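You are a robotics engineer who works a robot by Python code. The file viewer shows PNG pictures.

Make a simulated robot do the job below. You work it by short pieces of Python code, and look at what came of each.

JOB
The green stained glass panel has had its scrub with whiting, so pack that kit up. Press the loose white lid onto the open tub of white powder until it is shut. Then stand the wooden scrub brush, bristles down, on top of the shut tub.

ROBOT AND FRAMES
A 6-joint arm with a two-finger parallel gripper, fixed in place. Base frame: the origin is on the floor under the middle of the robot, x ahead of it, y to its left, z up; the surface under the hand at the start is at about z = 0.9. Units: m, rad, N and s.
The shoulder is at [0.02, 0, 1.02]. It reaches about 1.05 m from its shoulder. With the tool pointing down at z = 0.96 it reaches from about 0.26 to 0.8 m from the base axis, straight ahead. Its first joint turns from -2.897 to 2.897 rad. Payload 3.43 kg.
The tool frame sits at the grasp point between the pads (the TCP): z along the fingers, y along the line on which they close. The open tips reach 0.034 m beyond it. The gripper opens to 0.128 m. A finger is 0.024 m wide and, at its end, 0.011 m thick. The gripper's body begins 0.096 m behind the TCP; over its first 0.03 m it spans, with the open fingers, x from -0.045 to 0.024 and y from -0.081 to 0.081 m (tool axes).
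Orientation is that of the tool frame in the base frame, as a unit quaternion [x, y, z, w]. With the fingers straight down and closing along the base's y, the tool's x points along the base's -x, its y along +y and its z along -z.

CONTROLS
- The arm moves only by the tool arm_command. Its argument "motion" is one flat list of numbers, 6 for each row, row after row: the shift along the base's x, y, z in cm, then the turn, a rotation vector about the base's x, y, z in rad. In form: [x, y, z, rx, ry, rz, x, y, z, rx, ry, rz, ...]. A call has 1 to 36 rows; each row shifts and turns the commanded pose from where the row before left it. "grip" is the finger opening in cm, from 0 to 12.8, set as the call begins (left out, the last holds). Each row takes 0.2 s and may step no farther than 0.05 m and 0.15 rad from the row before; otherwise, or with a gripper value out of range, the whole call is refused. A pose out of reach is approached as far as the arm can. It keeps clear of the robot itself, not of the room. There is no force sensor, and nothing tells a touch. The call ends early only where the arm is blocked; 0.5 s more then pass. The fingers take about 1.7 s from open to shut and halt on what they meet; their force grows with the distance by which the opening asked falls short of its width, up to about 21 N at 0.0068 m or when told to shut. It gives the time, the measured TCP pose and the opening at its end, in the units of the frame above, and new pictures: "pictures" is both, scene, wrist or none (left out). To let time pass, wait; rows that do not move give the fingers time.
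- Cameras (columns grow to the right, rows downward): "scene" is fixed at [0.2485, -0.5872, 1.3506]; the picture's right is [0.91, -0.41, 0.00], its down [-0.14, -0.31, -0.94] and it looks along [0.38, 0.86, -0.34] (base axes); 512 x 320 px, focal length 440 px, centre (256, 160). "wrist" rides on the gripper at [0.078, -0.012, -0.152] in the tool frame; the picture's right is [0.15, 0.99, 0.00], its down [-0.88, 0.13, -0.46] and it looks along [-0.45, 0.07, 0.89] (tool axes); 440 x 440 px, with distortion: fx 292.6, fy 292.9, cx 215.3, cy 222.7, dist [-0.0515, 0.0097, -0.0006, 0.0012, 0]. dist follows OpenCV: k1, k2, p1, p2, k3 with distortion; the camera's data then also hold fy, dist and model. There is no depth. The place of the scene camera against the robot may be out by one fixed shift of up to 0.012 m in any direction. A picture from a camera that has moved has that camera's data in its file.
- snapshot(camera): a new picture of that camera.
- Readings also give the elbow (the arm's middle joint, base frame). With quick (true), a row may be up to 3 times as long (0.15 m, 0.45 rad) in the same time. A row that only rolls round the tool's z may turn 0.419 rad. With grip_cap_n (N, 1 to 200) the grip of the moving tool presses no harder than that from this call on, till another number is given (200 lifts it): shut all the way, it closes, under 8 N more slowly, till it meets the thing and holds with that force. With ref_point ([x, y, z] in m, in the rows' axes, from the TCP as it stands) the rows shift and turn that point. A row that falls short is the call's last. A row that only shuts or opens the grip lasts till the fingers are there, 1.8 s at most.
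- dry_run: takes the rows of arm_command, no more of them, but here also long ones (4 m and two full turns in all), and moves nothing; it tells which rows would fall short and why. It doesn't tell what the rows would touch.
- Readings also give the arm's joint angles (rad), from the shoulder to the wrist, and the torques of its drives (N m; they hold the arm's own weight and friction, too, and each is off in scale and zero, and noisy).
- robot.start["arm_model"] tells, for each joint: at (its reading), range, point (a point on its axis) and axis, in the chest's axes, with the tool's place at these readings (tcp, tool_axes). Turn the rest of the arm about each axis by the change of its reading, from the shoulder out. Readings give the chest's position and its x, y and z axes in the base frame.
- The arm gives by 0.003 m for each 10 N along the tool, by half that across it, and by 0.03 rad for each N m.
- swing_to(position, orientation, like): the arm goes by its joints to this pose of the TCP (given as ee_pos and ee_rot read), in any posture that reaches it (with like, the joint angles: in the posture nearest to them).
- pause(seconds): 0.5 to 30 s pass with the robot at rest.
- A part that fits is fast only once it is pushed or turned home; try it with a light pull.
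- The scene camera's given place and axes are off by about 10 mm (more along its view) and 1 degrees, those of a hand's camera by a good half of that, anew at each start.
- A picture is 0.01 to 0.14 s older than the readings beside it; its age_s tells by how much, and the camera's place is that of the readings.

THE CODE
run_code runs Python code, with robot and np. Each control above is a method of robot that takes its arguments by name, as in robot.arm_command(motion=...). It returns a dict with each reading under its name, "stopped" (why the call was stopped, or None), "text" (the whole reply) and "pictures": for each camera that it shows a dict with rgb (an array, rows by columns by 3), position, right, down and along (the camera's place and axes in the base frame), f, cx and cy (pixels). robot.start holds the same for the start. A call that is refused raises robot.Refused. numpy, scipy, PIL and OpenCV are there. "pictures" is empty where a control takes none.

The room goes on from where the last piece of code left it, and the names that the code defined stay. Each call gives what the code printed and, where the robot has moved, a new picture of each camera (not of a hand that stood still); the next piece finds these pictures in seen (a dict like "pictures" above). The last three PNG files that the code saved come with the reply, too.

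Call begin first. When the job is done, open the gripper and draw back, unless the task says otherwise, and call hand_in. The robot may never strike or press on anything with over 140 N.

Request:
begin()

```text
The code runs in /workdir/runs/start0.
time: 0.0
ee_pos: [0.3059, 0.3811, 1.1549]
ee_rot: [0.0, 1.0, 0.0, 0.0]
grip_width: 0.1282
joint angles: [-0.929, 0.082, 0.0, 1.602, 0.0, 1.457, 0.929]
joint torques: [1.72, -19.3, 0.61, -6.78, -0.02, 0.26, -0.16]
elbow: [0.0628, 0.0566, 1.4154]
chest position: [-0.0004, -0.0005, 1.0181]
chest axes: [[1.0, 0.0, -0.0002], [0.0, 1.0, 0.0], [0.0002, 0.0, 1.0]]
at 0 s; pictures: scene, wrist
```

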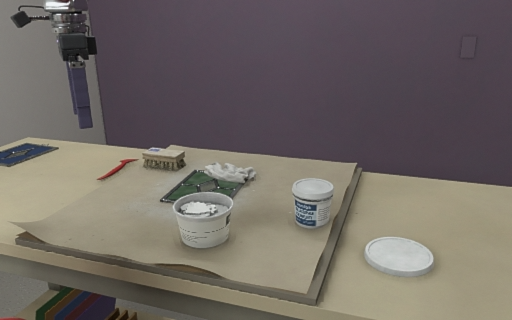

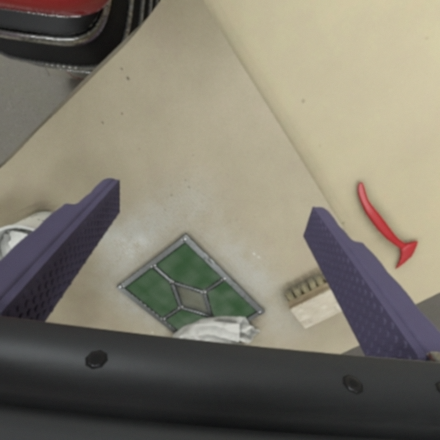

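```python
import numpy as np, cv2
from PIL import Image
print(robot.start.keys())
for k,v in robot.start.items():
    if k!='pictures': print(k,v)
for c,p in robot.start['pictures'].items():
    print(c,{k:v for k,v in p.items() if k!='rgb'})
    Image.fromarray(p['rgb']).resize((p['rgb'].shape[1]*3,p['rgb'].shape[0]*3),Image.LANCZOS).save(c+'0.png')
```

```text
dict_keys(['stopped', 'text', 'time', 'ee_pos', 'ee_rot', 'grip_width', 'joint angles', 'joint torques', 'elbow', 'chest position', 'chest axes', 'pictures', 'arm_model'])
stopped None
text time: 0.0
ee_pos: [0.3059, 0.3811, 1.1549]
ee_rot: [0.0, 1.0, 0.0, 0.0]
grip_width: 0.1282
joint angles: [-0.929, 0.082, 0.0, 1.602, 0.0, 1.457, 0.929]
joint torques: [1.72, -19.3, 0.61, -6.78, -0.02, 0.26, -0.16]
elbow: [0.0628, 0.0566, 1.4154]
chest position: [-0.0004, -0.0005, 1.0181]
chest axes: [[1.0, 0.0, -0.0002], [0.0, 1.0, 0.0], [0.0002, 0.0, 1.0]]
time 0.0
ee_pos [0.3059, 0.3811, 1.1549]
ee_rot [0.0, 1.0, 0.0, 0.0]
grip_width 0.1282
joint angles [-0.929, 0.082, 0.0, 1.602, 0.0, 1.457, 0.929]
joint torques [1.72, -19.3, 0.61, -6.78, -0.02, 0.26, -0.16]
elbow [0.0628, 0.0566, 1.4154]
chest position [-0.0004, -0.0005, 1.0181]
chest axes [[1.0, 0.0, -0.0002], [0.0, 1.0, 0.0], [0.0002, 0.0, 1.0]]
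arm_model {'at': [-0.92817, 0.08255, 0.0, 1.60204, 0.00017, 1.457, 0.92782], 'range': [[-2.86234, 2.86234], [-1.46608, 2.05949], [0.0, 0.0], [0.03491, 2.56563], [-2.86234, 2.86234], [-2.00713, 2.00713], [-3.00197, 3.00197]], 'point': [[0.0198, 0.0, -0.1735], [0.0198, 0.0, 0.0015], [0.0257, 0.0078, 0.1206], [0.0633, 0.0582, 0.3952], [0.1426, 0.164, 0.4204], [0.3052, 0.3812, 0.3895], [0.3052, 0.3812, 0.3195]], 'axis': [[0.0002, 0.0, -1.0], [-0.8005, 0.5994, -0.0001], [0.0, 0.0, 0.0], [-0.8005, 0.5994, -0.0001], [0.5955, 0.7953, -0.1134], [-0.8005, 0.5994, 0.0], [0.0001, 0.0001, -1.0]], 'slides': [False, False, False, False, False, False, False], 'tcp': [0.3053, 0.3812, 0.1385], 'tool_axes': [[-1.0, -0.0003, -0.0001], [-0.0003, 1.0, 0.0001], [0.0001, 0.0001, -1.0]]}
scene {'position': array([ 0.2485, -0.5872,  1.3506]), 'right': array([ 0.9128, -0.4085,  0.    ]), 'down': array([-0.1383, -0.3091, -0.9409]), 'along': array([ 0.3844,  0.8588, -0.3386]), 'f': 439.6, 'cx': 256.0, 'cy': 160.0, 'age_s': 0.045}
wrist {'position': array([0.228 , 0.3706, 1.3076]), 'right': array([-1.463e-01,  9.893e-01, -5.000e-04]), 'down': array([0.8803, 0.1304, 0.4562]), 'along': array([ 0.4514,  0.0663, -0.8898]), 'f': 292.6, 'cx': 215.3, 'cy': 222.7, 'fy': 292.9, 'dist': array([-0.0515,  0.0097, -0.0006,  0.0012,  0.    ]), 'model': 'radial', 'age_s': 0.028}
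at 0 s; pictures: scene0.png, wrist0.png
```

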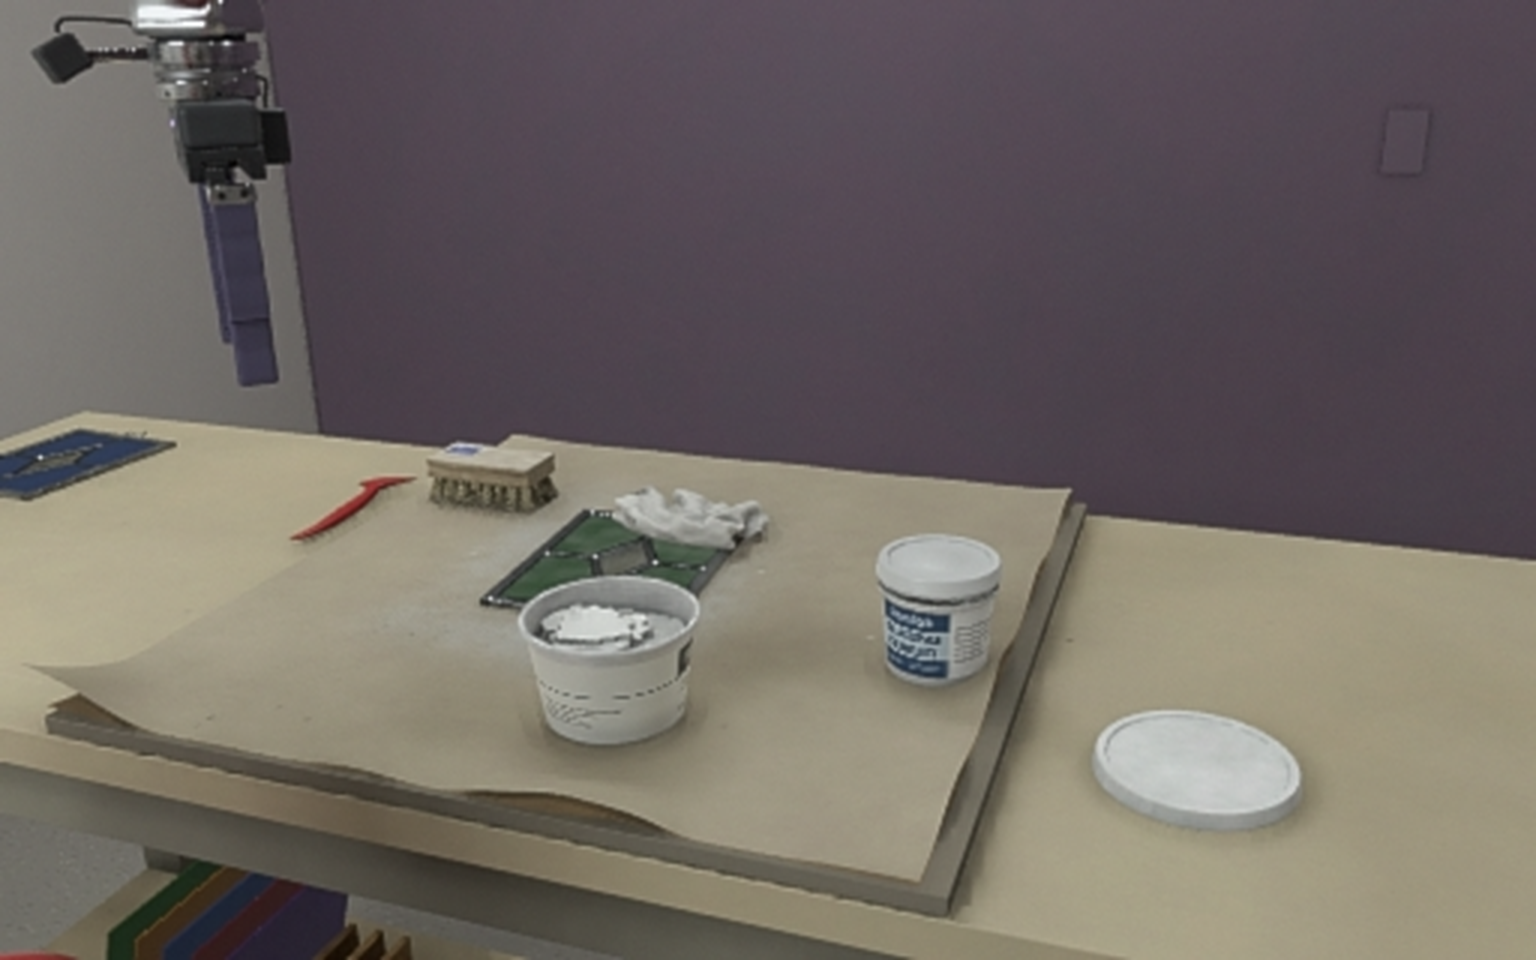

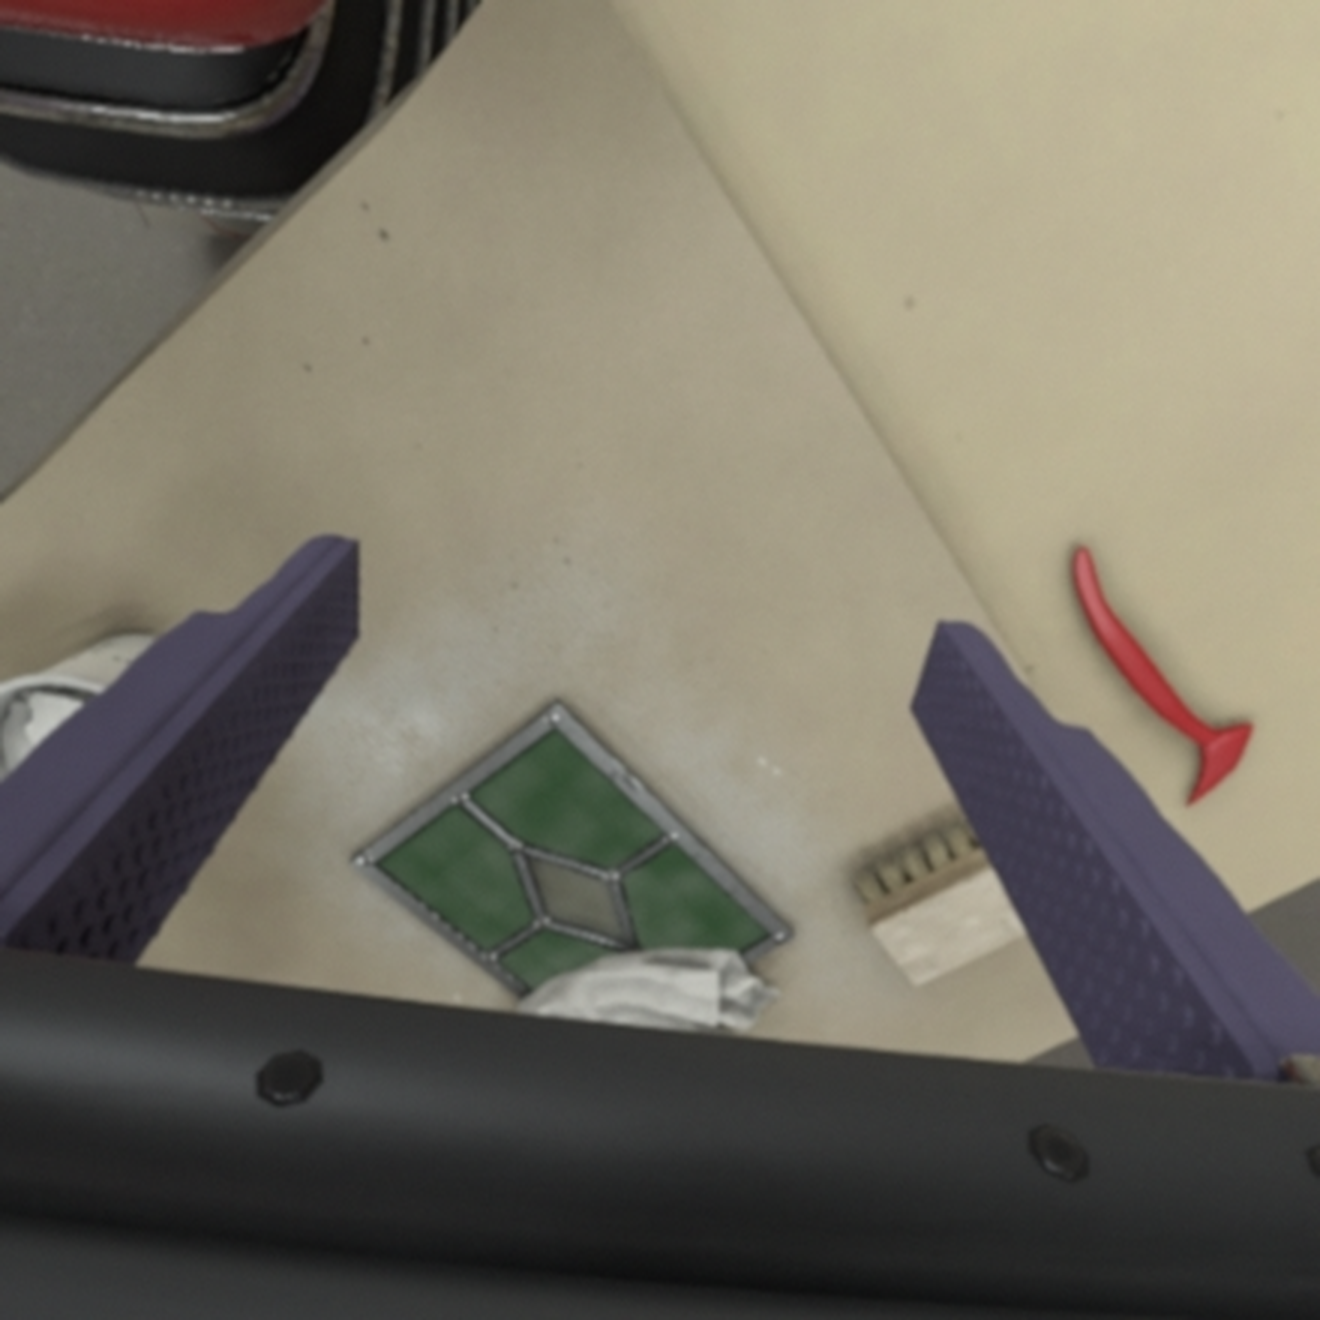

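```python
from scipy.spatial.transform import Rotation as Rot
import pickle
def ray(p,u,v):
    if 'dist' in p:
        K=np.array([[p['f'],0,p['cx']],[0,p['fy'],p['cy']],[0,0,1]])
        x,y=cv2.undistortPoints(np.array([[[u,v]]],float),K,np.array(p['dist']))[0,0]
    else:
        x=(u-p['cx'])/p['f'];y=(v-p['cy'])/p['f']
    d=np.array(p['along'])+x*np.array(p['right'])+y*np.array(p['down'])
    return np.array(p['position']),d/np.linalg.norm(d)
def onz(p,u,v,z):
    o,d=ray(p,u,v); return o+d*(z-o[2])/d[2]
def proj(p,X):
    X=np.atleast_2d(X)-np.array(p['position'])
    c=np.stack([X@p['right'],X@p['down'],X@p['along']],1)
    x=c[:,0]/c[:,2];y=c[:,1]/c[:,2]
    if 'dist' in p:
        k1,k2,p1,p2,k3=p['dist'];r2=x*x+y*y;s=1+k1*r2+k2*r2*r2
        x,y=x*s+2*p1*x*y+p2*(r2+2*x*x),y*s+p1*(r2+2*y*y)+2*p2*x*y
    return np.stack([p['cx']+p['f']*x,p['cy']+p.get('fy',p['f'])*y],1)
def tri(obs):
    A=np.zeros((3,3));b=np.zeros(3)
    for p,u,v in obs:
        o,d=ray(p,u,v);M=np.eye(3)-np.outer(d,d);A+=M;b+=M@o
    X=np.linalg.solve(A,b)
    return X,[ (proj(p,X)[0]-[u,v]).round(1) for p,u,v in obs]
np.set_printoptions(precision=4,suppress=True)
S0=robot.start['pictures']['scene'];W0=robot.start['pictures']['wrist']
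print('panel corner',tri([(S0,482/3,602/3),(W0,557/3,703/3)]))
print('panel corner2',tri([(S0,587/3,511/3),(W0,792/3,936/3)]))
print('red tip',tri([(S0,292/3,540/3),(W0,1080/3,547/3)]))
for n,u,v,z in [('tub base',614,705,.9),('tub rim',609,616,.97),('lid',1197,762,.895),('tub2',937,660,.9),('brush',491,460,.94)]:
    print(n,onz(S0,u/3,v/3,z))
```

```text
panel corner (array([0.4373, 0.3572, 0.9195]), [array([ 4.2, -3.2]), array([ 0.5, -8. ])])
panel corner2 (array([0.5653, 0.5048, 0.9259]), [array([ 3. , -3.7]), array([-0.1, -7.7])])
red tip (array([0.3214, 0.5994, 0.8994]), [array([ 5.5, -2.5]), array([  1.6, -10.7])])
tub base [0.478  0.1836 0.9   ]
tub rim [0.4757 0.1783 0.97  ]
lid [ 0.7986 -0.0303  0.895 ]
tub2 [0.714  0.1502 0.9   ]
brush [0.4951 0.6146 0.94  ]
at 0 s; pictures: none, as the robot has not moved
```

```python
LOG=[]
cur={'r':robot.start}
cmd={'p':np.array(robot.start['ee_pos']),'R':Rot.from_quat(robot.start['ee_rot'])}
R0=Rot.from_quat([0,1,0,0])
def ori(yaw=0,pitch=0):
    # yaw about base z (deg); pitch>0: fingers point outward (+x before the yaw)
    return Rot.from_euler('z',yaw,degrees=True)*Rot.from_euler('y',-pitch,degrees=True)*R0
def rows_to(p,R=None,step=0.03,rstep=0.1):
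    p=np.array(p,float);R=cmd['R'] if R is None else R
    d=p-cmd['p'];rv=(R*cmd['R'].inv()).as_rotvec()
    n=max(1,int(np.ceil(max(np.linalg.norm(d)/step,np.linalg.norm(rv)/rstep))))
    return [list(d/n*100)+list(rv/n)]*n,p,R
def show(r):
    R=Rot.from_quat(r['ee_rot'])
    print('t',r['time'],'pos',np.array(r['ee_pos']),'err mm',((np.array(r['ee_pos'])-cmd['p'])*1000).round(1),'rot err',(R*cmd['R'].inv()).as_rotvec().round(3),'grip',r['grip_width'],'stop',r['stopped'])
def go(p,R=None,step=0.03,rstep=0.1,pics=None,verbose=True,**kw):
    rows,p,R=rows_to(p,R,step,rstep)
    while rows:
        ch,rows=rows[:36],rows[36:]
        k=dict(kw)
        if pics and not rows:k['pictures']=pics
        r=robot.arm_command(motion=[float(x) for row in ch for x in row],**k)
        if r['stopped']:
            print('STOPPED',r['text']);break
    cmd['p']=p;cmd['R']=R;cur['r']=r
    if verbose:show(r)
    if r['stopped']:
        cmd['p']=np.array(r['ee_pos']);cmd['R']=Rot.from_quat(r['ee_rot'])
    return r
def snap(name,cam='wrist',scale=2,save=True):
    r=robot.snapshot(camera=cam);p=r['pictures'][cam]
    p['ee_pos']=np.array(cur['r']['ee_pos']);p['ee_rot']=np.array(cur['r']['ee_rot']);p['grip']=cur['r']['grip_width']
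    PIC[name]=p
    if save: Image.fromarray(p['rgb']).resize((p['rgb'].shape[1]*scale,p['rgb'].shape[0]*scale),Image.LANCZOS).save(name+'.png')
    return p
PIC={'S0':S0,'W0':W0}
W0['ee_pos']=np.array(robot.start['ee_pos']);W0['ee_rot']=np.array(robot.start['ee_rot'])
go([0.42,0.30,1.155]);snap('W1')
go([0.46,0.17,1.155]);snap('W2')
go([0.62,0.05,1.155]);snap('W3')
print(robot.snapshot(camera='wrist')['text'])
```

```text
t 2.1 pos [0.4202 0.3003 1.1568] err mm [0.2 0.3 1.8] rot err [0. 0. 0.] grip 0.1282 stop None
t 3.5 pos [0.4596 0.169  1.156 ] err mm [-0.4 -1.   1. ] rot err [0.004 0.002 0.002] grip 0.1282 stop None
t 5.4 pos [0.6196 0.0503 1.1579] err mm [-0.4  0.3  2.9] rot err [0.002 0.004 0.   ] grip 0.1282 stop None
taken
at 5 s; pictures: scene, wrist, W1.png, W2.png, W3.png
```

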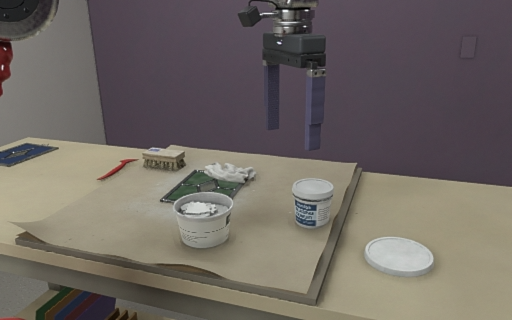

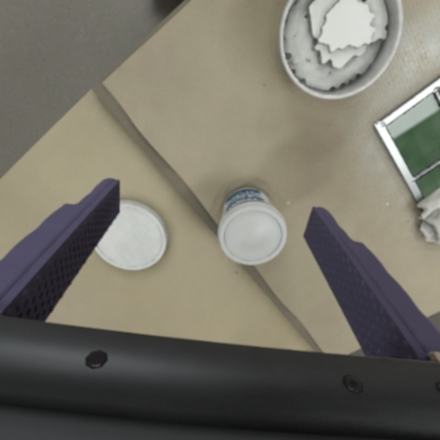

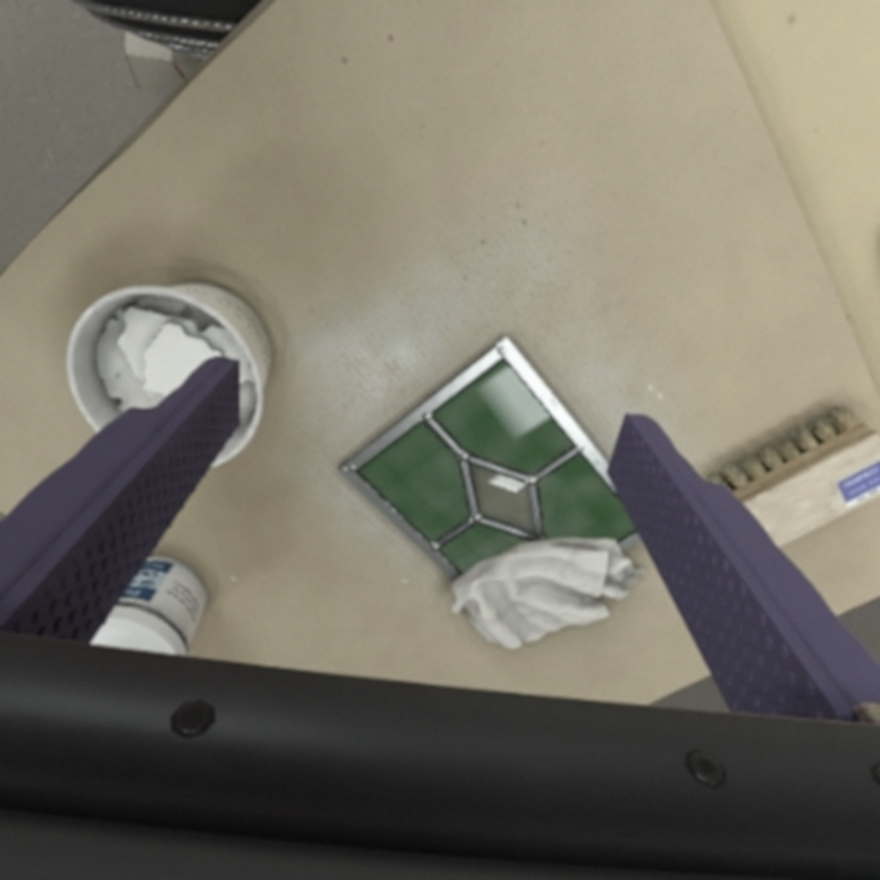

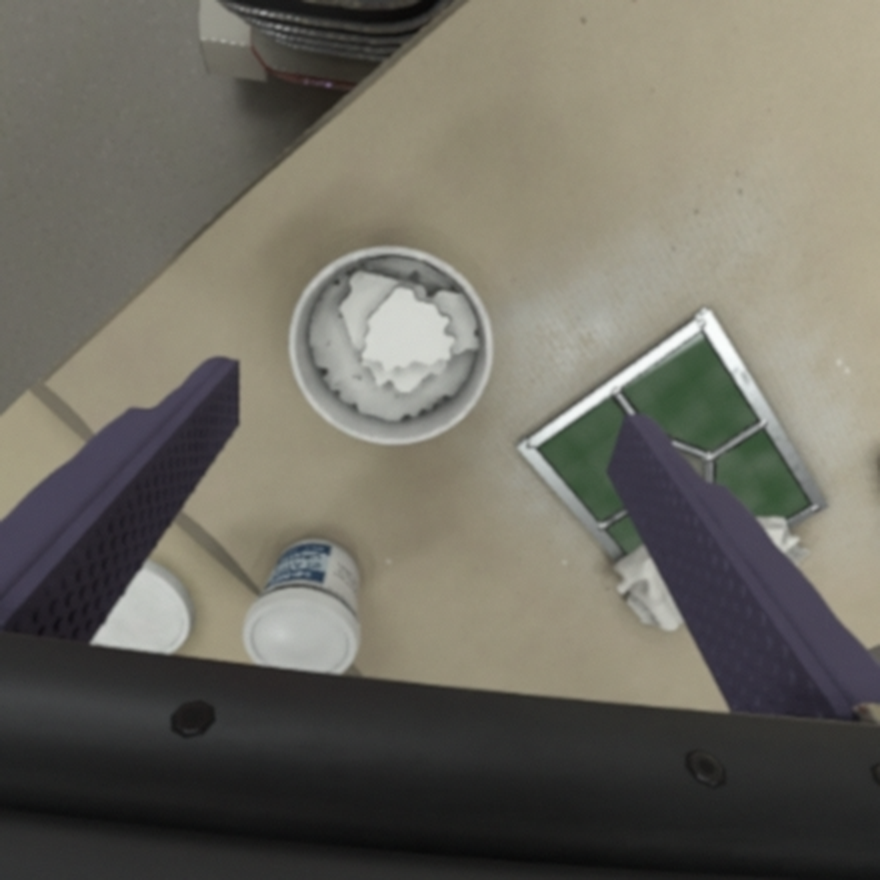

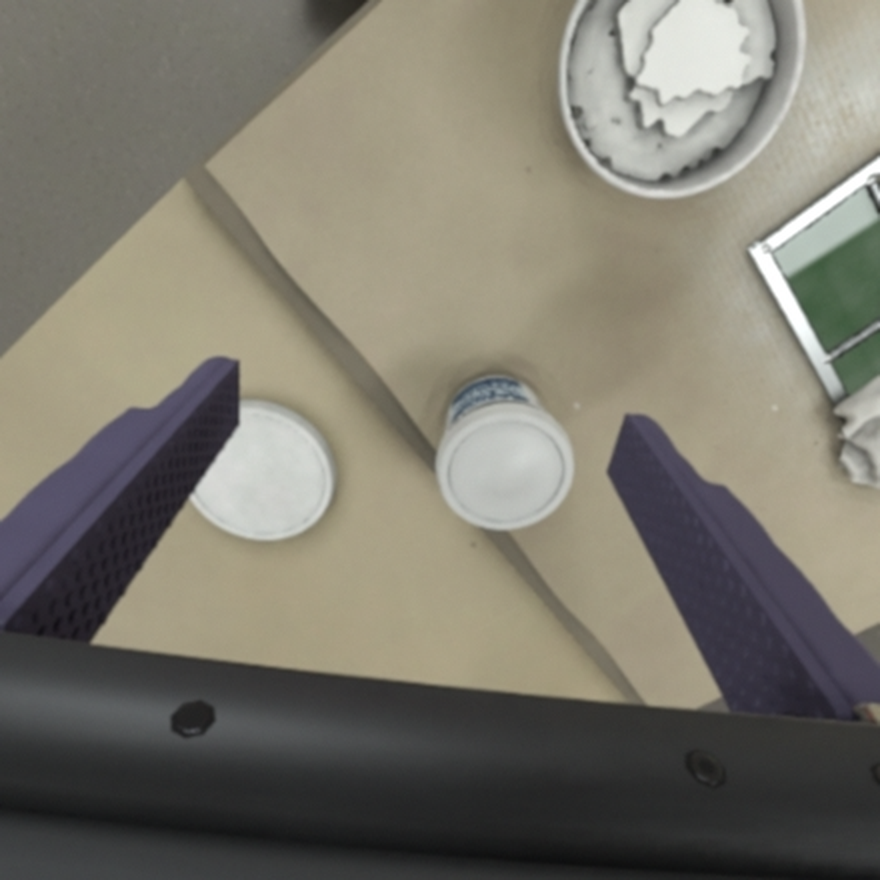

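```python
go([0.48,0.22,1.17],ori(60));snap('W4')
go([0.50,0.24,1.15],ori(130));snap('W5')
go([0.47,0.2,1.2],ori(0));snap('W6',save=False)
go([0.50,0.24,1.15],ori(-70));snap('W7')
print(cur['r']['text'])
```

```text
t 8.3 pos [0.48   0.2224 1.1733] err mm [0.  2.4 3.3] rot err [0.004 0.    0.003] grip 0.1282 stop None
t 11.3 pos [0.4983 0.2414 1.1524] err mm [-1.7  1.4  2.4] rot err [-0.004  0.002  0.002] grip 0.1282 stop None
t 16.3 pos [0.4702 0.2019 1.2034] err mm [0.2 1.9 3.4] rot err [ 0.    -0.004  0.   ] grip 0.1282 stop None
t 19.3 pos [0.5002 0.2419 1.1535] err mm [0.2 1.9 3.5] rot err [-0.003 -0.    -0.001] grip 0.1282 stop None
time: 19.3
ee_pos: [0.5002, 0.2419, 1.1535]
ee_rot: [0.574, 0.819, -0.001, 0.001]
grip_width: 0.1282
joint angles: [-0.466, 0.243, 0.0, 1.407, 0.0, 1.494, 1.689]
joint torques: [1.6, -24.46, 0.22, -6.86, -0.05, 0.34, -0.16]
elbow: [0.141, 0.0601, 1.3974]
joints allow a turn about the tool's z of: [1.222, -4.538]
chest position: [-0.0003, -0.0005, 1.0181]
chest axes: [[1.0, 0.0, -0.0003], [0.0, 1.0, 0.0], [0.0003, 0.0, 1.0]]
at 19 s; pictures: scene, wrist, W4.png, W5.png, W7.png
```

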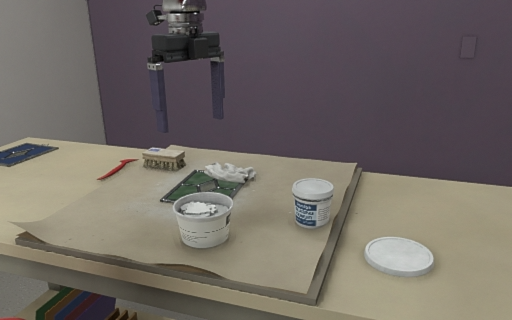

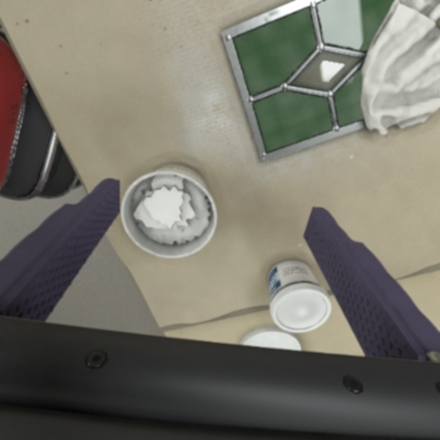

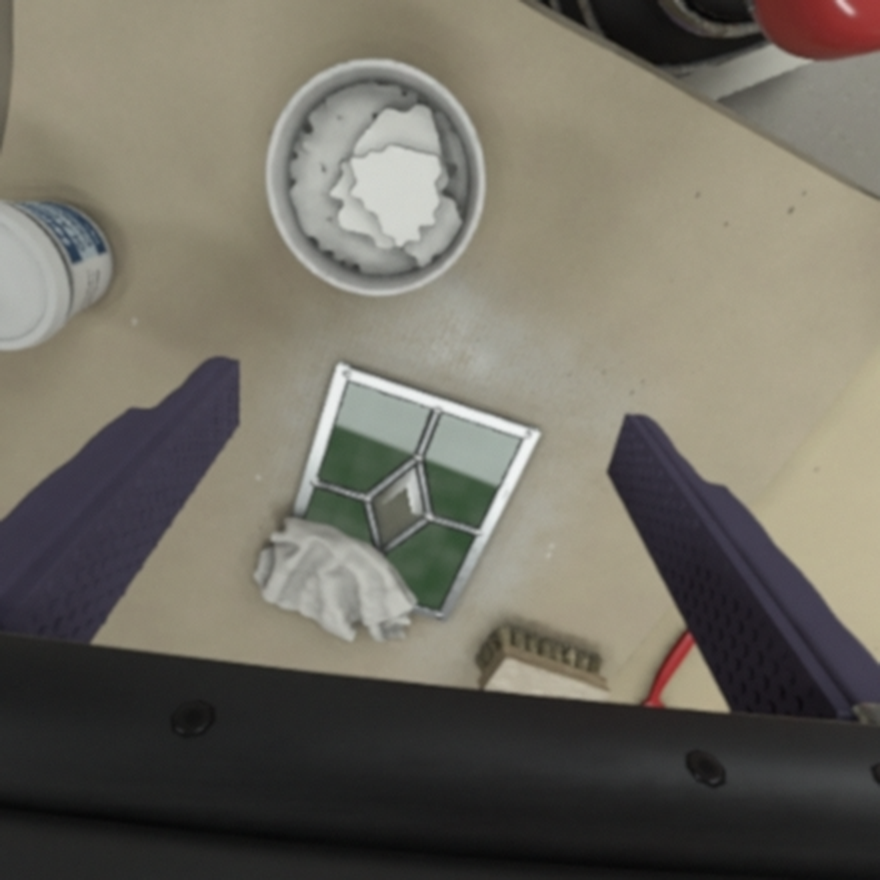

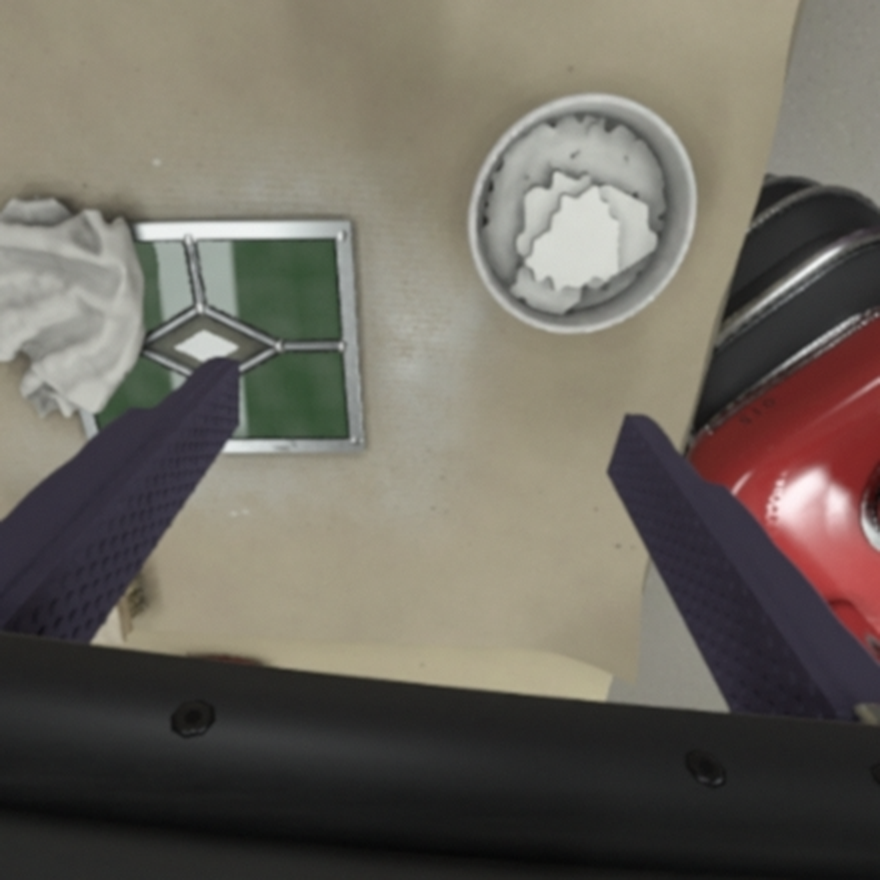

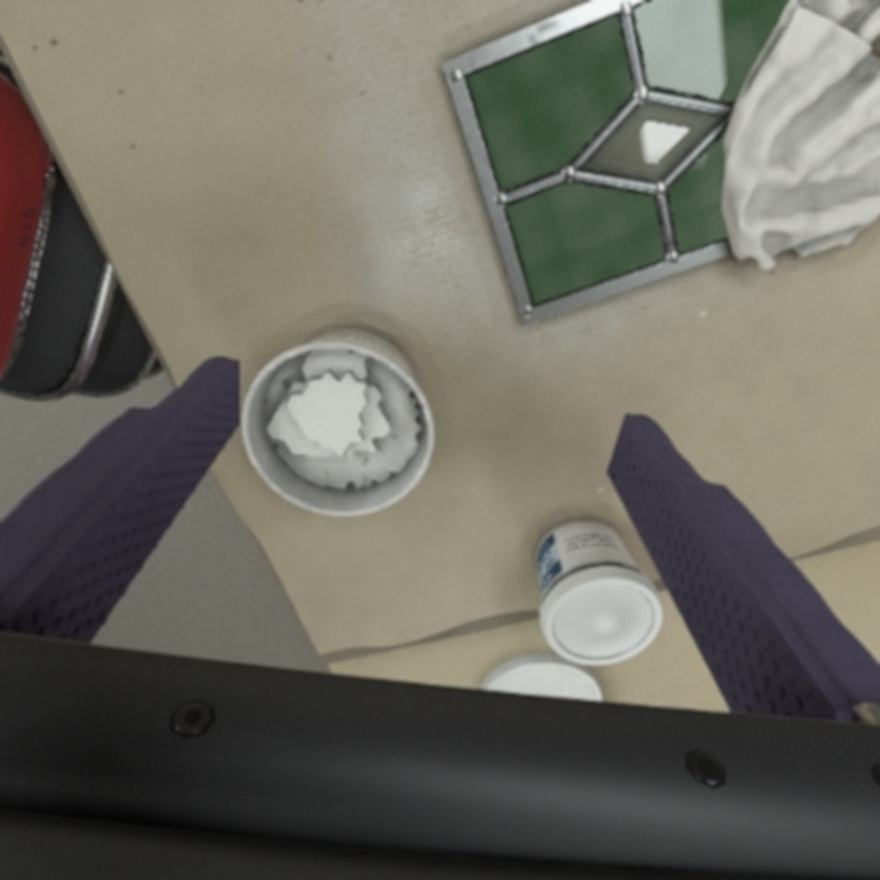

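```python
from scipy.optimize import least_squares
from scipy.ndimage import map_coordinates, gaussian_filter
def gray(p): return p['rgb'].astype(float).mean(2)
def speck(p,u,v,sign):
    g=gray(p);d=sign*(gaussian_filter(g,0.8)-gaussian_filter(g,3))
    iu,iv=int(round(u)),int(round(v));w=d[iv-2:iv+3,iu-2:iu+3]
    a,b=np.unravel_index(w.argmax(),w.shape);iv+=a-2;iu+=b-2
    f=lambda l,c,r:0.5*(l-r)/(l-2*c+r)
    return iu+f(*d[iv,iu-1:iu+2]),iv+f(*d[iv-1:iv+2,iu])
raw={
's1':(1,{'W1':(233,579),'W2':(388,562),'W3':(577,406),'W4':(135,322),'W7':(600,490)}),
's2':(1,{'W1':(404,581),'W2':(564,562),'W3':(774,408),'W4':(258,478),'W5':(156,162),'W7':(703,314)}),
'd1':(-1,{'W0':(384,235),'W4':(791,210),'W5':(618,546),'W7':(54,42)}),
'd2':(-1,{'W0':(365,206),'W4':(804,193),'W7':(36,47)}),
'd3':(-1,{'W0':(308,367),'W1':(344,60),'W2':(583,20),'W4':(698,195),'W7':(133,146)}),
'd4':(-1,{'W0':(366,341),'W1':(390,38),'W4':(727,224),'W5':(597,509),'W7':(121,91)}),
'd5':(-1,{'W0':(567,561),'W1':(524,221),'W2':(740,191),'W4':(632,395),'W7':(330,58)}),
'd6':(-1,{'W3':(528,170),'W5':(570,68)}),
}
OBS={}
for n,(s,d) in raw.items():
    OBS[n]=[]
    for k,(u,v) in d.items():
        sc=3 if k=='W0' else 2
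        OBS[n].append((k,)+speck(PIC[k],(u+.5)/sc-.5,(v+.5)/sc-.5,s))
    print(n,tri([(PIC[k],u,v) for k,u,v in OBS[n]]))
def corr(p,c):
    q=dict(p);M=np.stack([p['right'],p['down'],p['along']],1)
    U,_,Vt=np.linalg.svd(M);M=U@Vt
    q['position']=np.array(p['position'])+M@c[:3]
    M=M@Rot.from_rotvec(c[3:6]).as_matrix()
    q['right'],q['down'],q['along']=M.T
    return q
names=list(OBS)
def res(x):
    c=x[:6];out=[c[:3]/0.005*0.4,c[3:]/0.01*0.4]
    for i,n in enumerate(names):
        for k,u,v in OBS[n]: out.append(proj(corr(PIC[k],c),x[6+3*i:9+3*i])[0]-[u,v])
    return np.concatenate(out)
x0=np.concatenate([np.zeros(6)]+[tri([(PIC[k],u,v) for k,u,v in OBS[n]])[0] for n in names])
s=least_squares(res,x0,loss='soft_l1',f_scale=0.5,x_scale=0.01)
CW=s.x[:6];print(CW,s.x[6:].reshape(-1,3));print(s.fun[6:].round(1), s.fun[6:].std())
print(np.sqrt(np.diag(np.linalg.inv(s.jac.T@s.jac)))[:9]*0.4)
```

```text
s1 (array([0.6888, 0.1696, 0.9182]), [array([-0.3,  0.6]), array([ 0. , -0.2]), array([ 1.3, -1.2]), array([-2.3, -2. ]), array([ 1.1, -1.3])])
s2 (array([0.6653, 0.3139, 0.9221]), [array([-0.5,  0.5]), array([ 0.3, -0.4]), array([ 2.7, -2.4]), array([-1.1, -1.5]), array([-2.3, -3.6]), array([ 0.7, -1.6])])
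d1 (array([0.2468, 0.2648, 0.925 ]), [array([-2.2,  0.2]), array([-0. , -0.6]), array([-1. , -1.2]), array([-1.8, -4. ])])
d2 (array([0.2374, 0.257 , 0.9225]), [array([-1.7,  0.1]), array([-1.2, -0.8]), array([-0.7, -3.5])])
d3 (array([0.3029, 0.2335, 0.9221]), [array([-1.5,  0.2]), array([-0.5,  0. ]), array([ 1.1, -0.5]), array([-1.3, -1.2]), array([ 0.1, -2.7])])
d4 (array([0.2885, 0.2584, 0.9254]), [array([-2.1,  0.4]), array([-0.3, -0.4]), array([-0. , -0.4]), array([-1.1, -1.1]), array([-1.2, -3.5])])
d5 (array([0.3763, 0.3464, 0.9253]), [array([-6.1,  2.1]), array([-4.9,  2.3]), array([-3.1,  1.7]), array([-3.4, -3. ]), array([ -3.3, -26.5])])
d6 (array([0.5394, 0.1006, 0.9148]), [array([ 1.3, -3.5]), array([-1.7, -3.6])])
[ 0.     -0.0019 -0.0014  0.0045 -0.0016 -0.0004] [[0.6887 0.1684 0.9131]
 [0.6672 0.315  0.9145]
 [0.2424 0.264  0.9176]
 [0.2329 0.2562 0.9177]
 [0.2987 0.2323 0.9174]
 [0.2843 0.2573 0.9176]
 [0.3705 0.3524 0.9167]
 [0.5391 0.0988 0.9143]]
[  0.6   0.7  -0.    0.    0.   -0.1   0.1  -0.8   0.    0.1   0.6   0.7
   0.    0.1   0.2  -0.4   0.2  -0.6  -0.   -0.5  -0.   -0.   -0.   -0.2
   0.    0.4  -0.1  -0.   -0.    0.2   0.   -0.2  -0.1   0.5  -0.1   0.3
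  -0.   -0.5   0.2   0.5   0.1   0.2   0.2  -0.1  -0.2   0.3  -0.1  -0.5
   0.3   0.7   0.2   0.1   0.1  -0.1  -0.1   0.3  -0.2  -0.5   0.1   0.9
  -0.3   0.6  -0.3  -0.1  -3.5 -28.8   0.1  -0.5  -0.2  -0.3] 3.4589907579321557
[0.0012 0.0025 0.0047 0.0025 0.0024 0.0012 0.0007 0.0004 0.0053]
at 19 s; pictures: none, as the robot has not moved
```

```python
OBS['d5']=[o for o in OBS['d5'] if o[0]!='W7']
go([0.47,0.22,1.13],ori(0,-25));snap('W8')
go([0.40,0.22,1.13],ori(0,20));snap('W9')
go([0.46,0.19,1.06],ori(0,0));snap('W10')
```

```text
t 22.2 pos [0.4698 0.2223 1.133 ] err mm [-0.2  2.3  3. ] rot err [-0.003 -0.001  0.003] grip 0.1282 stop None
t 24.2 pos [0.4    0.2231 1.1336] err mm [0.  3.1 3.6] rot err [-0.004  0.001 -0.001] grip 0.1282 stop None
t 25.5 pos [0.4595 0.1924 1.0638] err mm [-0.5  2.4  3.8] rot err [-0.002  0.     0.004] grip 0.1282 stop None
at 25 s; pictures: scene, wrist, W8.png, W9.png, W10.png
```

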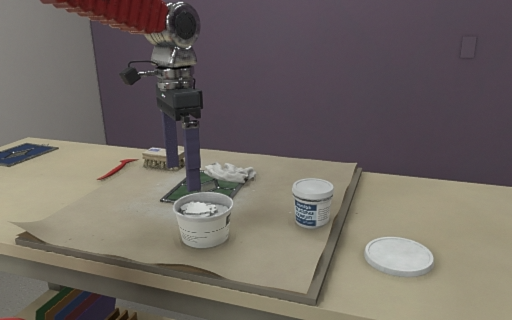

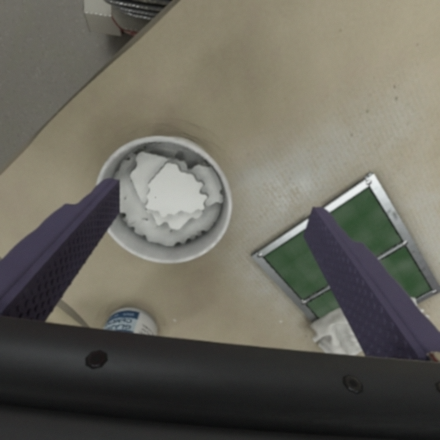

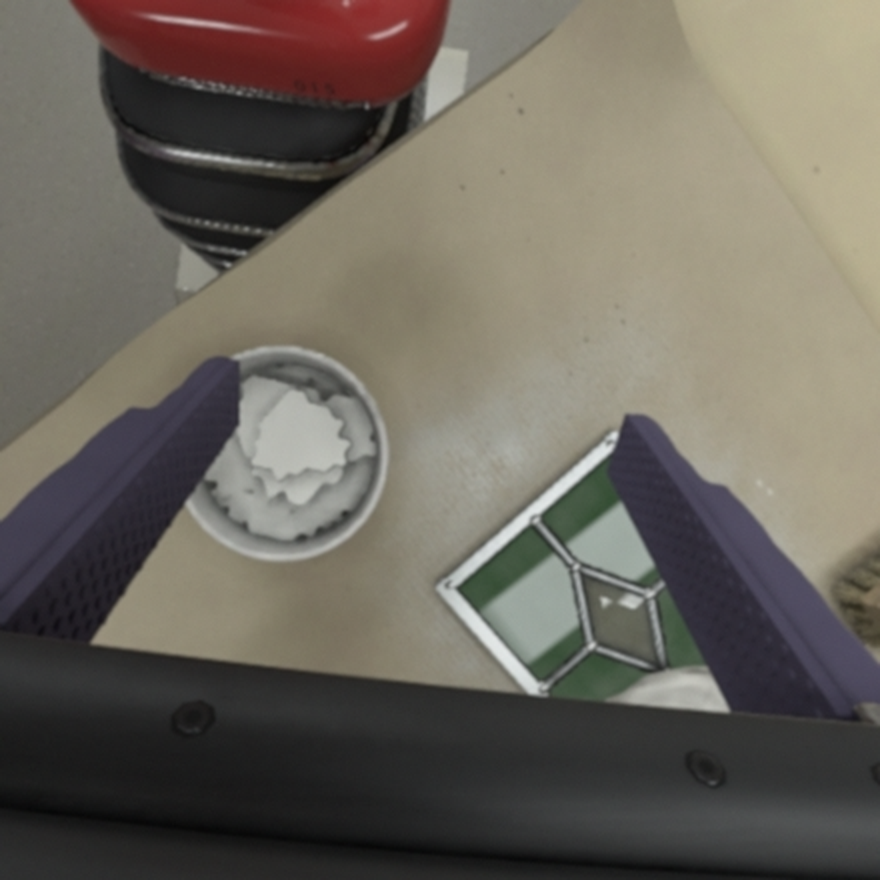

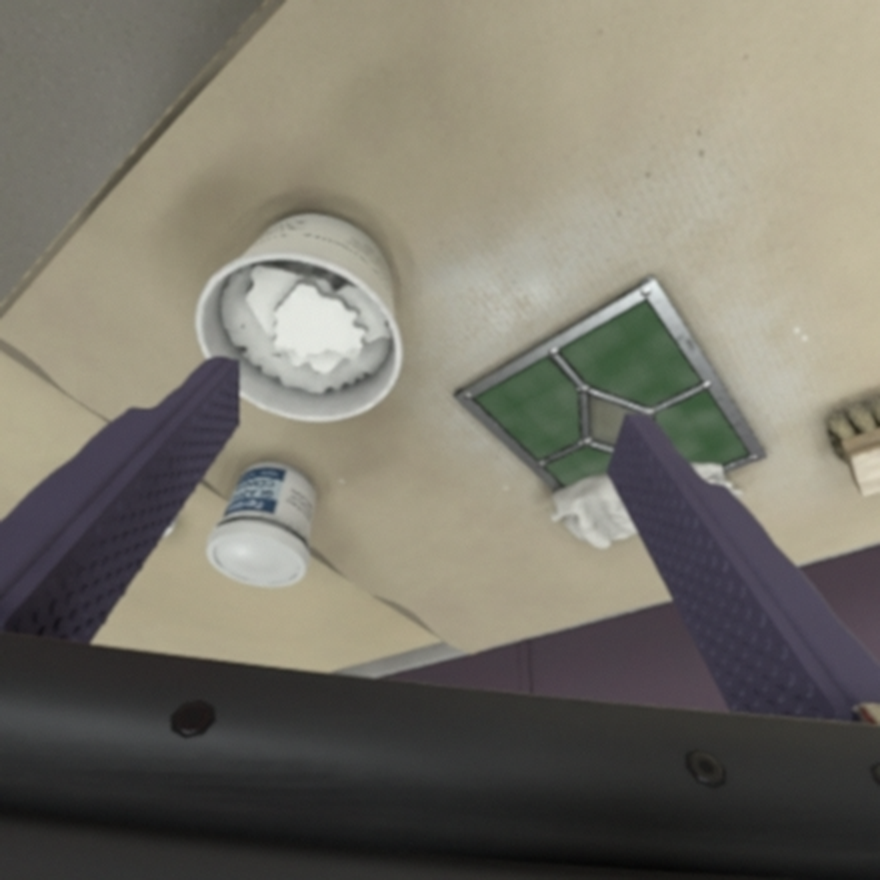

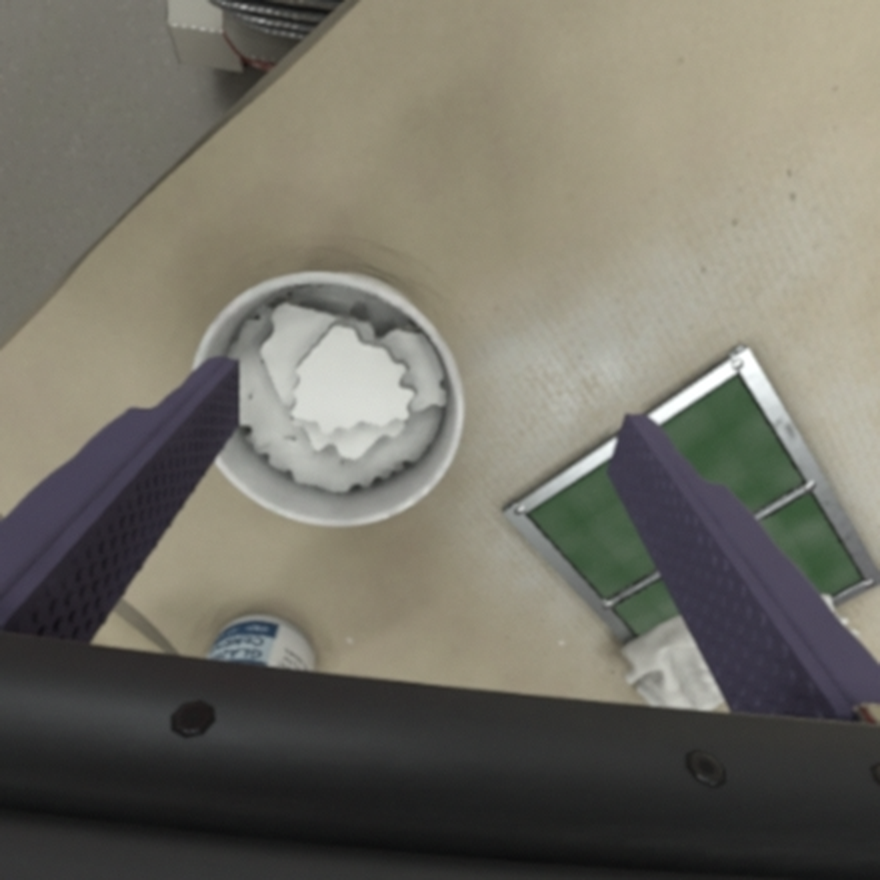

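```python
raw2={'s1':(1,{'W9':(341,481),'W10':(350,640)}),'s2':(1,{'W9':(505,489),'W10':(561,643)}),
'd1':(-1,{'W8':(520,111)}),'d2':(-1,{'W8':(511,95)}),'d3':(-1,{'W8':(462,187)}),'d4':(-1,{'W8':(502,172)}),
'd5':(-1,{'W8':(623,321),'W9':(701,153),'W10':(793,197)})}
for n,(sg,d) in raw2.items():
    for k,(u,v) in d.items(): OBS[n].append((k,)+speck(PIC[k],(u+.5)/2-.5,(v+.5)/2-.5,sg))
s=least_squares(res,s.x,loss='soft_l1',f_scale=0.5,x_scale=0.01)
CW=s.x[:6];print(CW,s.x[6:].reshape(-1,3),s.fun[6:].std());PX=s.x[6:]
def circ(c,th): return np.stack([c[0]+c[3]*np.cos(th),c[1]+c[3]*np.sin(th),c[2]+0*th],1)
def whiteness(p):
    a=p['rgb'].astype(float); return a[...,2]
def fingermask(p):
    a=p['rgb'].astype(float); m=((a[...,2]-a[...,1]>6)&(a.mean(2)<140))|(a.mean(2)<60)
    return cv2.dilate(m.astype(np.uint8),np.ones((7,7),np.uint8))>0
def edges(p,c,win=4,n=90,minstr=8,th=None):
    th=np.linspace(0,2*np.pi,n,endpoint=False) if th is None else th
    uv=proj(p,circ(c,th));uv2=proj(p,circ(c,th+0.01));ce=proj(p,c[:3])[0]
    g=whiteness(p);fm=fingermask(p);out=[]
    for a,b,t in zip(uv,uv2,th):
        tg=(b-a)/np.linalg.norm(b-a);nn=np.array([tg[1],-tg[0]]);nn*=np.sign(nn@(a-ce))
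        if not(6<a[0]<g.shape[1]-7 and 6<a[1]<g.shape[0]-7) or fm[int(a[1]),int(a[0])]:continue
        ss=np.arange(-win,win+.01,.1)
        pr=sum(map_coordinates(g,[(a[1]+ss*nn[1]+k*tg[1]),(a[0]+ss*nn[0]+k*tg[0])],order=3) for k in(-1,0,1))/3
        d=-np.gradient(pr,0.1);i=d.argmax()
        if d[i]>minstr and 0<i<len(ss)-1: out.append(a+ss[i]*nn)
    return np.array(out)
def circ_res(p,c,E):
    # px distance approx: intersect with plane, radial error scaled
    K=np.array([[p['f'],0,p['cx']],[0,p.get('fy',p['f']),p['cy']],[0,0,1]])
    xy=cv2.undistortPoints(E.reshape(-1,1,2).astype(float),K,np.array(p.get('dist',np.zeros(5))))[:,0]
    d=np.array(p['along'])+xy[:,:1]*p['right']+xy[:,1:]*p['down'];o=p['position']
    X=o+d*((c[2]-o[2])/d[:,2])[:,None]
    th=np.arctan2(X[:,1]-c[1],X[:,0]-c[0]);a=proj(p,circ(c,th));b=proj(p,circ(c,th+1e-3))
    tg=(b-a)/np.linalg.norm(b-a,axis=1)[:,None]
    return (E-a)[:,0]*tg[:,1]-(E-a)[:,1]*tg[:,0]
cw=lambda k:corr(PIC[k],CW)
X,_=tri([(cw('W2'),391/2,345/2),(cw('W4'),376/2,178/2),(cw('W7'),338/2,427/2),(cw('W9'),299/2,337/2)]);print(X,_)
print(np.linalg.norm(onz(cw('W2'),290/2,345/2,X[2])-onz(cw('W2'),493/2,345/2,X[2])))
TUB=np.r_[X,0.0565]
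ks=['W1','W2','W3','W4','W5','W6','W7','W8','W9','W10']
for win in(6,3,2):
    ED={k:edges(cw(k),TUB,win,minstr=15) for k in ks}
    s2=least_squares(lambda c:np.concatenate([circ_res(cw(k),c,ED[k]) for k in ks]),TUB,loss='soft_l1',f_scale=0.3,x_scale=.01);TUB=s2.x;print(TUB,s2.fun.std())
def res2(x):
    return np.concatenate([res(x[4:])]+[0.4*circ_res(corr(PIC[k],x[4:10]),x[:4],ED[k]) for k in ks])
s3=least_squares(res2,np.r_[TUB,CW,PX],loss='soft_l1',f_scale=0.3,x_scale=.01)
TUB=s3.x[:4];CW=s3.x[4:10];PX=s3.x[10:];print(TUB,CW,PX.reshape(-1,3))
for k in ks:
    f=least_squares(lambda c:circ_res(cw(k),np.r_[c[:2],TUB[2],c[2]],ED[k]),TUB[[0,1,3]],loss='soft_l1',f_scale=.3,x_scale=.01)
    print(k,len(ED[k]),f.x,f.fun.std().round(2))
for sy in(-1,1):
  for sx in (-1,1):
    p=cw('W2');print(sx,sy,proj(p,p['ee_pos']+Rot.from_quat(p['ee_rot']).apply([sx*0.012,sy*0.0641,0.034]))*2+.5)
```

```text
[ 0.0015 -0.0032  0.0012  0.0042 -0.0047 -0.0006] [[0.6883 0.1682 0.9111]
 [0.6672 0.3146 0.9119]
 [0.2424 0.2644 0.9149]
 [0.233  0.2567 0.9151]
 [0.2989 0.2328 0.9149]
 [0.2844 0.2577 0.9149]
 [0.3701 0.3529 0.9139]
 [0.5388 0.0989 0.9127]] 0.33035519813503517
[0.483  0.1502 0.975 ] [array([-0.9,  0.1]), array([0.4, 1.4]), array([-0.3,  1.1]), array([ 0.8, -0.8])]
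0.11857011698907717
[0.4834 0.1512 0.9842 0.0582] 1.417858371388052
[0.4834 0.1512 0.9844 0.0582] 0.5488618496593637
[0.4834 0.1512 0.9844 0.0582] 0.5162875970118728
[0.4833 0.1509 0.9839 0.0584] [ 0.0015 -0.0042  0.0003  0.0021 -0.0045 -0.002 ] [[0.6882 0.1683 0.9117]
 [0.6673 0.3151 0.9119]
 [0.242  0.2642 0.915 ]
 [0.2327 0.2565 0.9154]
 [0.2984 0.2324 0.9147]
 [0.284  0.2573 0.9147]
 [0.3693 0.3528 0.9138]
 [0.539  0.0987 0.9131]]
W1 64 [0.4829 0.1507 0.0582] 0.21
W2 90 [0.4836 0.1513 0.0584] 0.15
W3 56 [0.4838 0.1506 0.0583] 0.15
W4 90 [0.4841 0.1511 0.0583] 0.15
W5 90 [0.4828 0.1505 0.0583] 0.16
W6 90 [0.4825 0.1513 0.0583] 0.12
W7 84 [0.4833 0.1513 0.0582] 0.23
W8 66 [0.4836 0.1515 0.0583] 0.16
W9 75 [0.4838 0.1506 0.0585] 0.25
W10 74 [0.4831 0.1505 0.0586] 0.29
-1 -1 [[238.1664 423.5373]]
1 -1 [[238.1551 358.1215]]
-1 1 [[596.38   471.5142]]
1 1 [[615.4071 411.0544]]
at 25 s; pictures: none, as the robot has not moved
```

```python
go([0.46,0.19,1.12]);
go([0.70,-0.08,1.12]);snap('L1')
go([0.72,-0.08,1.02],ori(0,0));snap('L2')
go([0.74,-0.08,1.02],ori(-70,0));snap('L3')
print(cur['r']['text'])
```

```text
t 26.5 pos [0.4594 0.1915 1.1236] err mm [-0.6  1.5  3.6] rot err [-0.002 -0.004  0.004] grip 0.1282 stop None
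t 29.5 pos [ 0.7021 -0.0788  1.1233] err mm [2.1 1.2 3.3] rot err [ 0.    -0.002  0.002] grip 0.1282 stop None
t 30.7 pos [ 0.7196 -0.0779  1.0238] err mm [-0.4  2.1  3.8] rot err [-0.002 -0.004  0.002] grip 0.1282 stop None
t 33.9 pos [ 0.7406 -0.0781  1.0238] err mm [0.6 1.9 3.8] rot err [0.003 0.005 0.004] grip 0.1282 stop None
time: 33.9
ee_pos: [0.7406, -0.0781, 1.0238]
ee_rot: [0.572, 0.82, 0.0, -0.003]
grip_width: 0.1282
joint angles: [0.108, 0.833, 0.0, 0.792, 0.002, 1.52, 1.11]
joint torques: [1.61, -38.96, 0.53, -7.15, -0.02, 0.35, -0.23]
elbow: [0.3399, -0.0357, 1.2597]
joints allow a turn about the tool's z of: [1.745, -4.014]
chest position: [-0.0001, -0.0006, 1.0181]
chest axes: [[1.0, 0.0, -0.0005], [0.0, 1.0, 0.0], [0.0005, 0.0, 1.0]]
at 34 s; pictures: scene, wrist, L1.png, L2.png, L3.png
```

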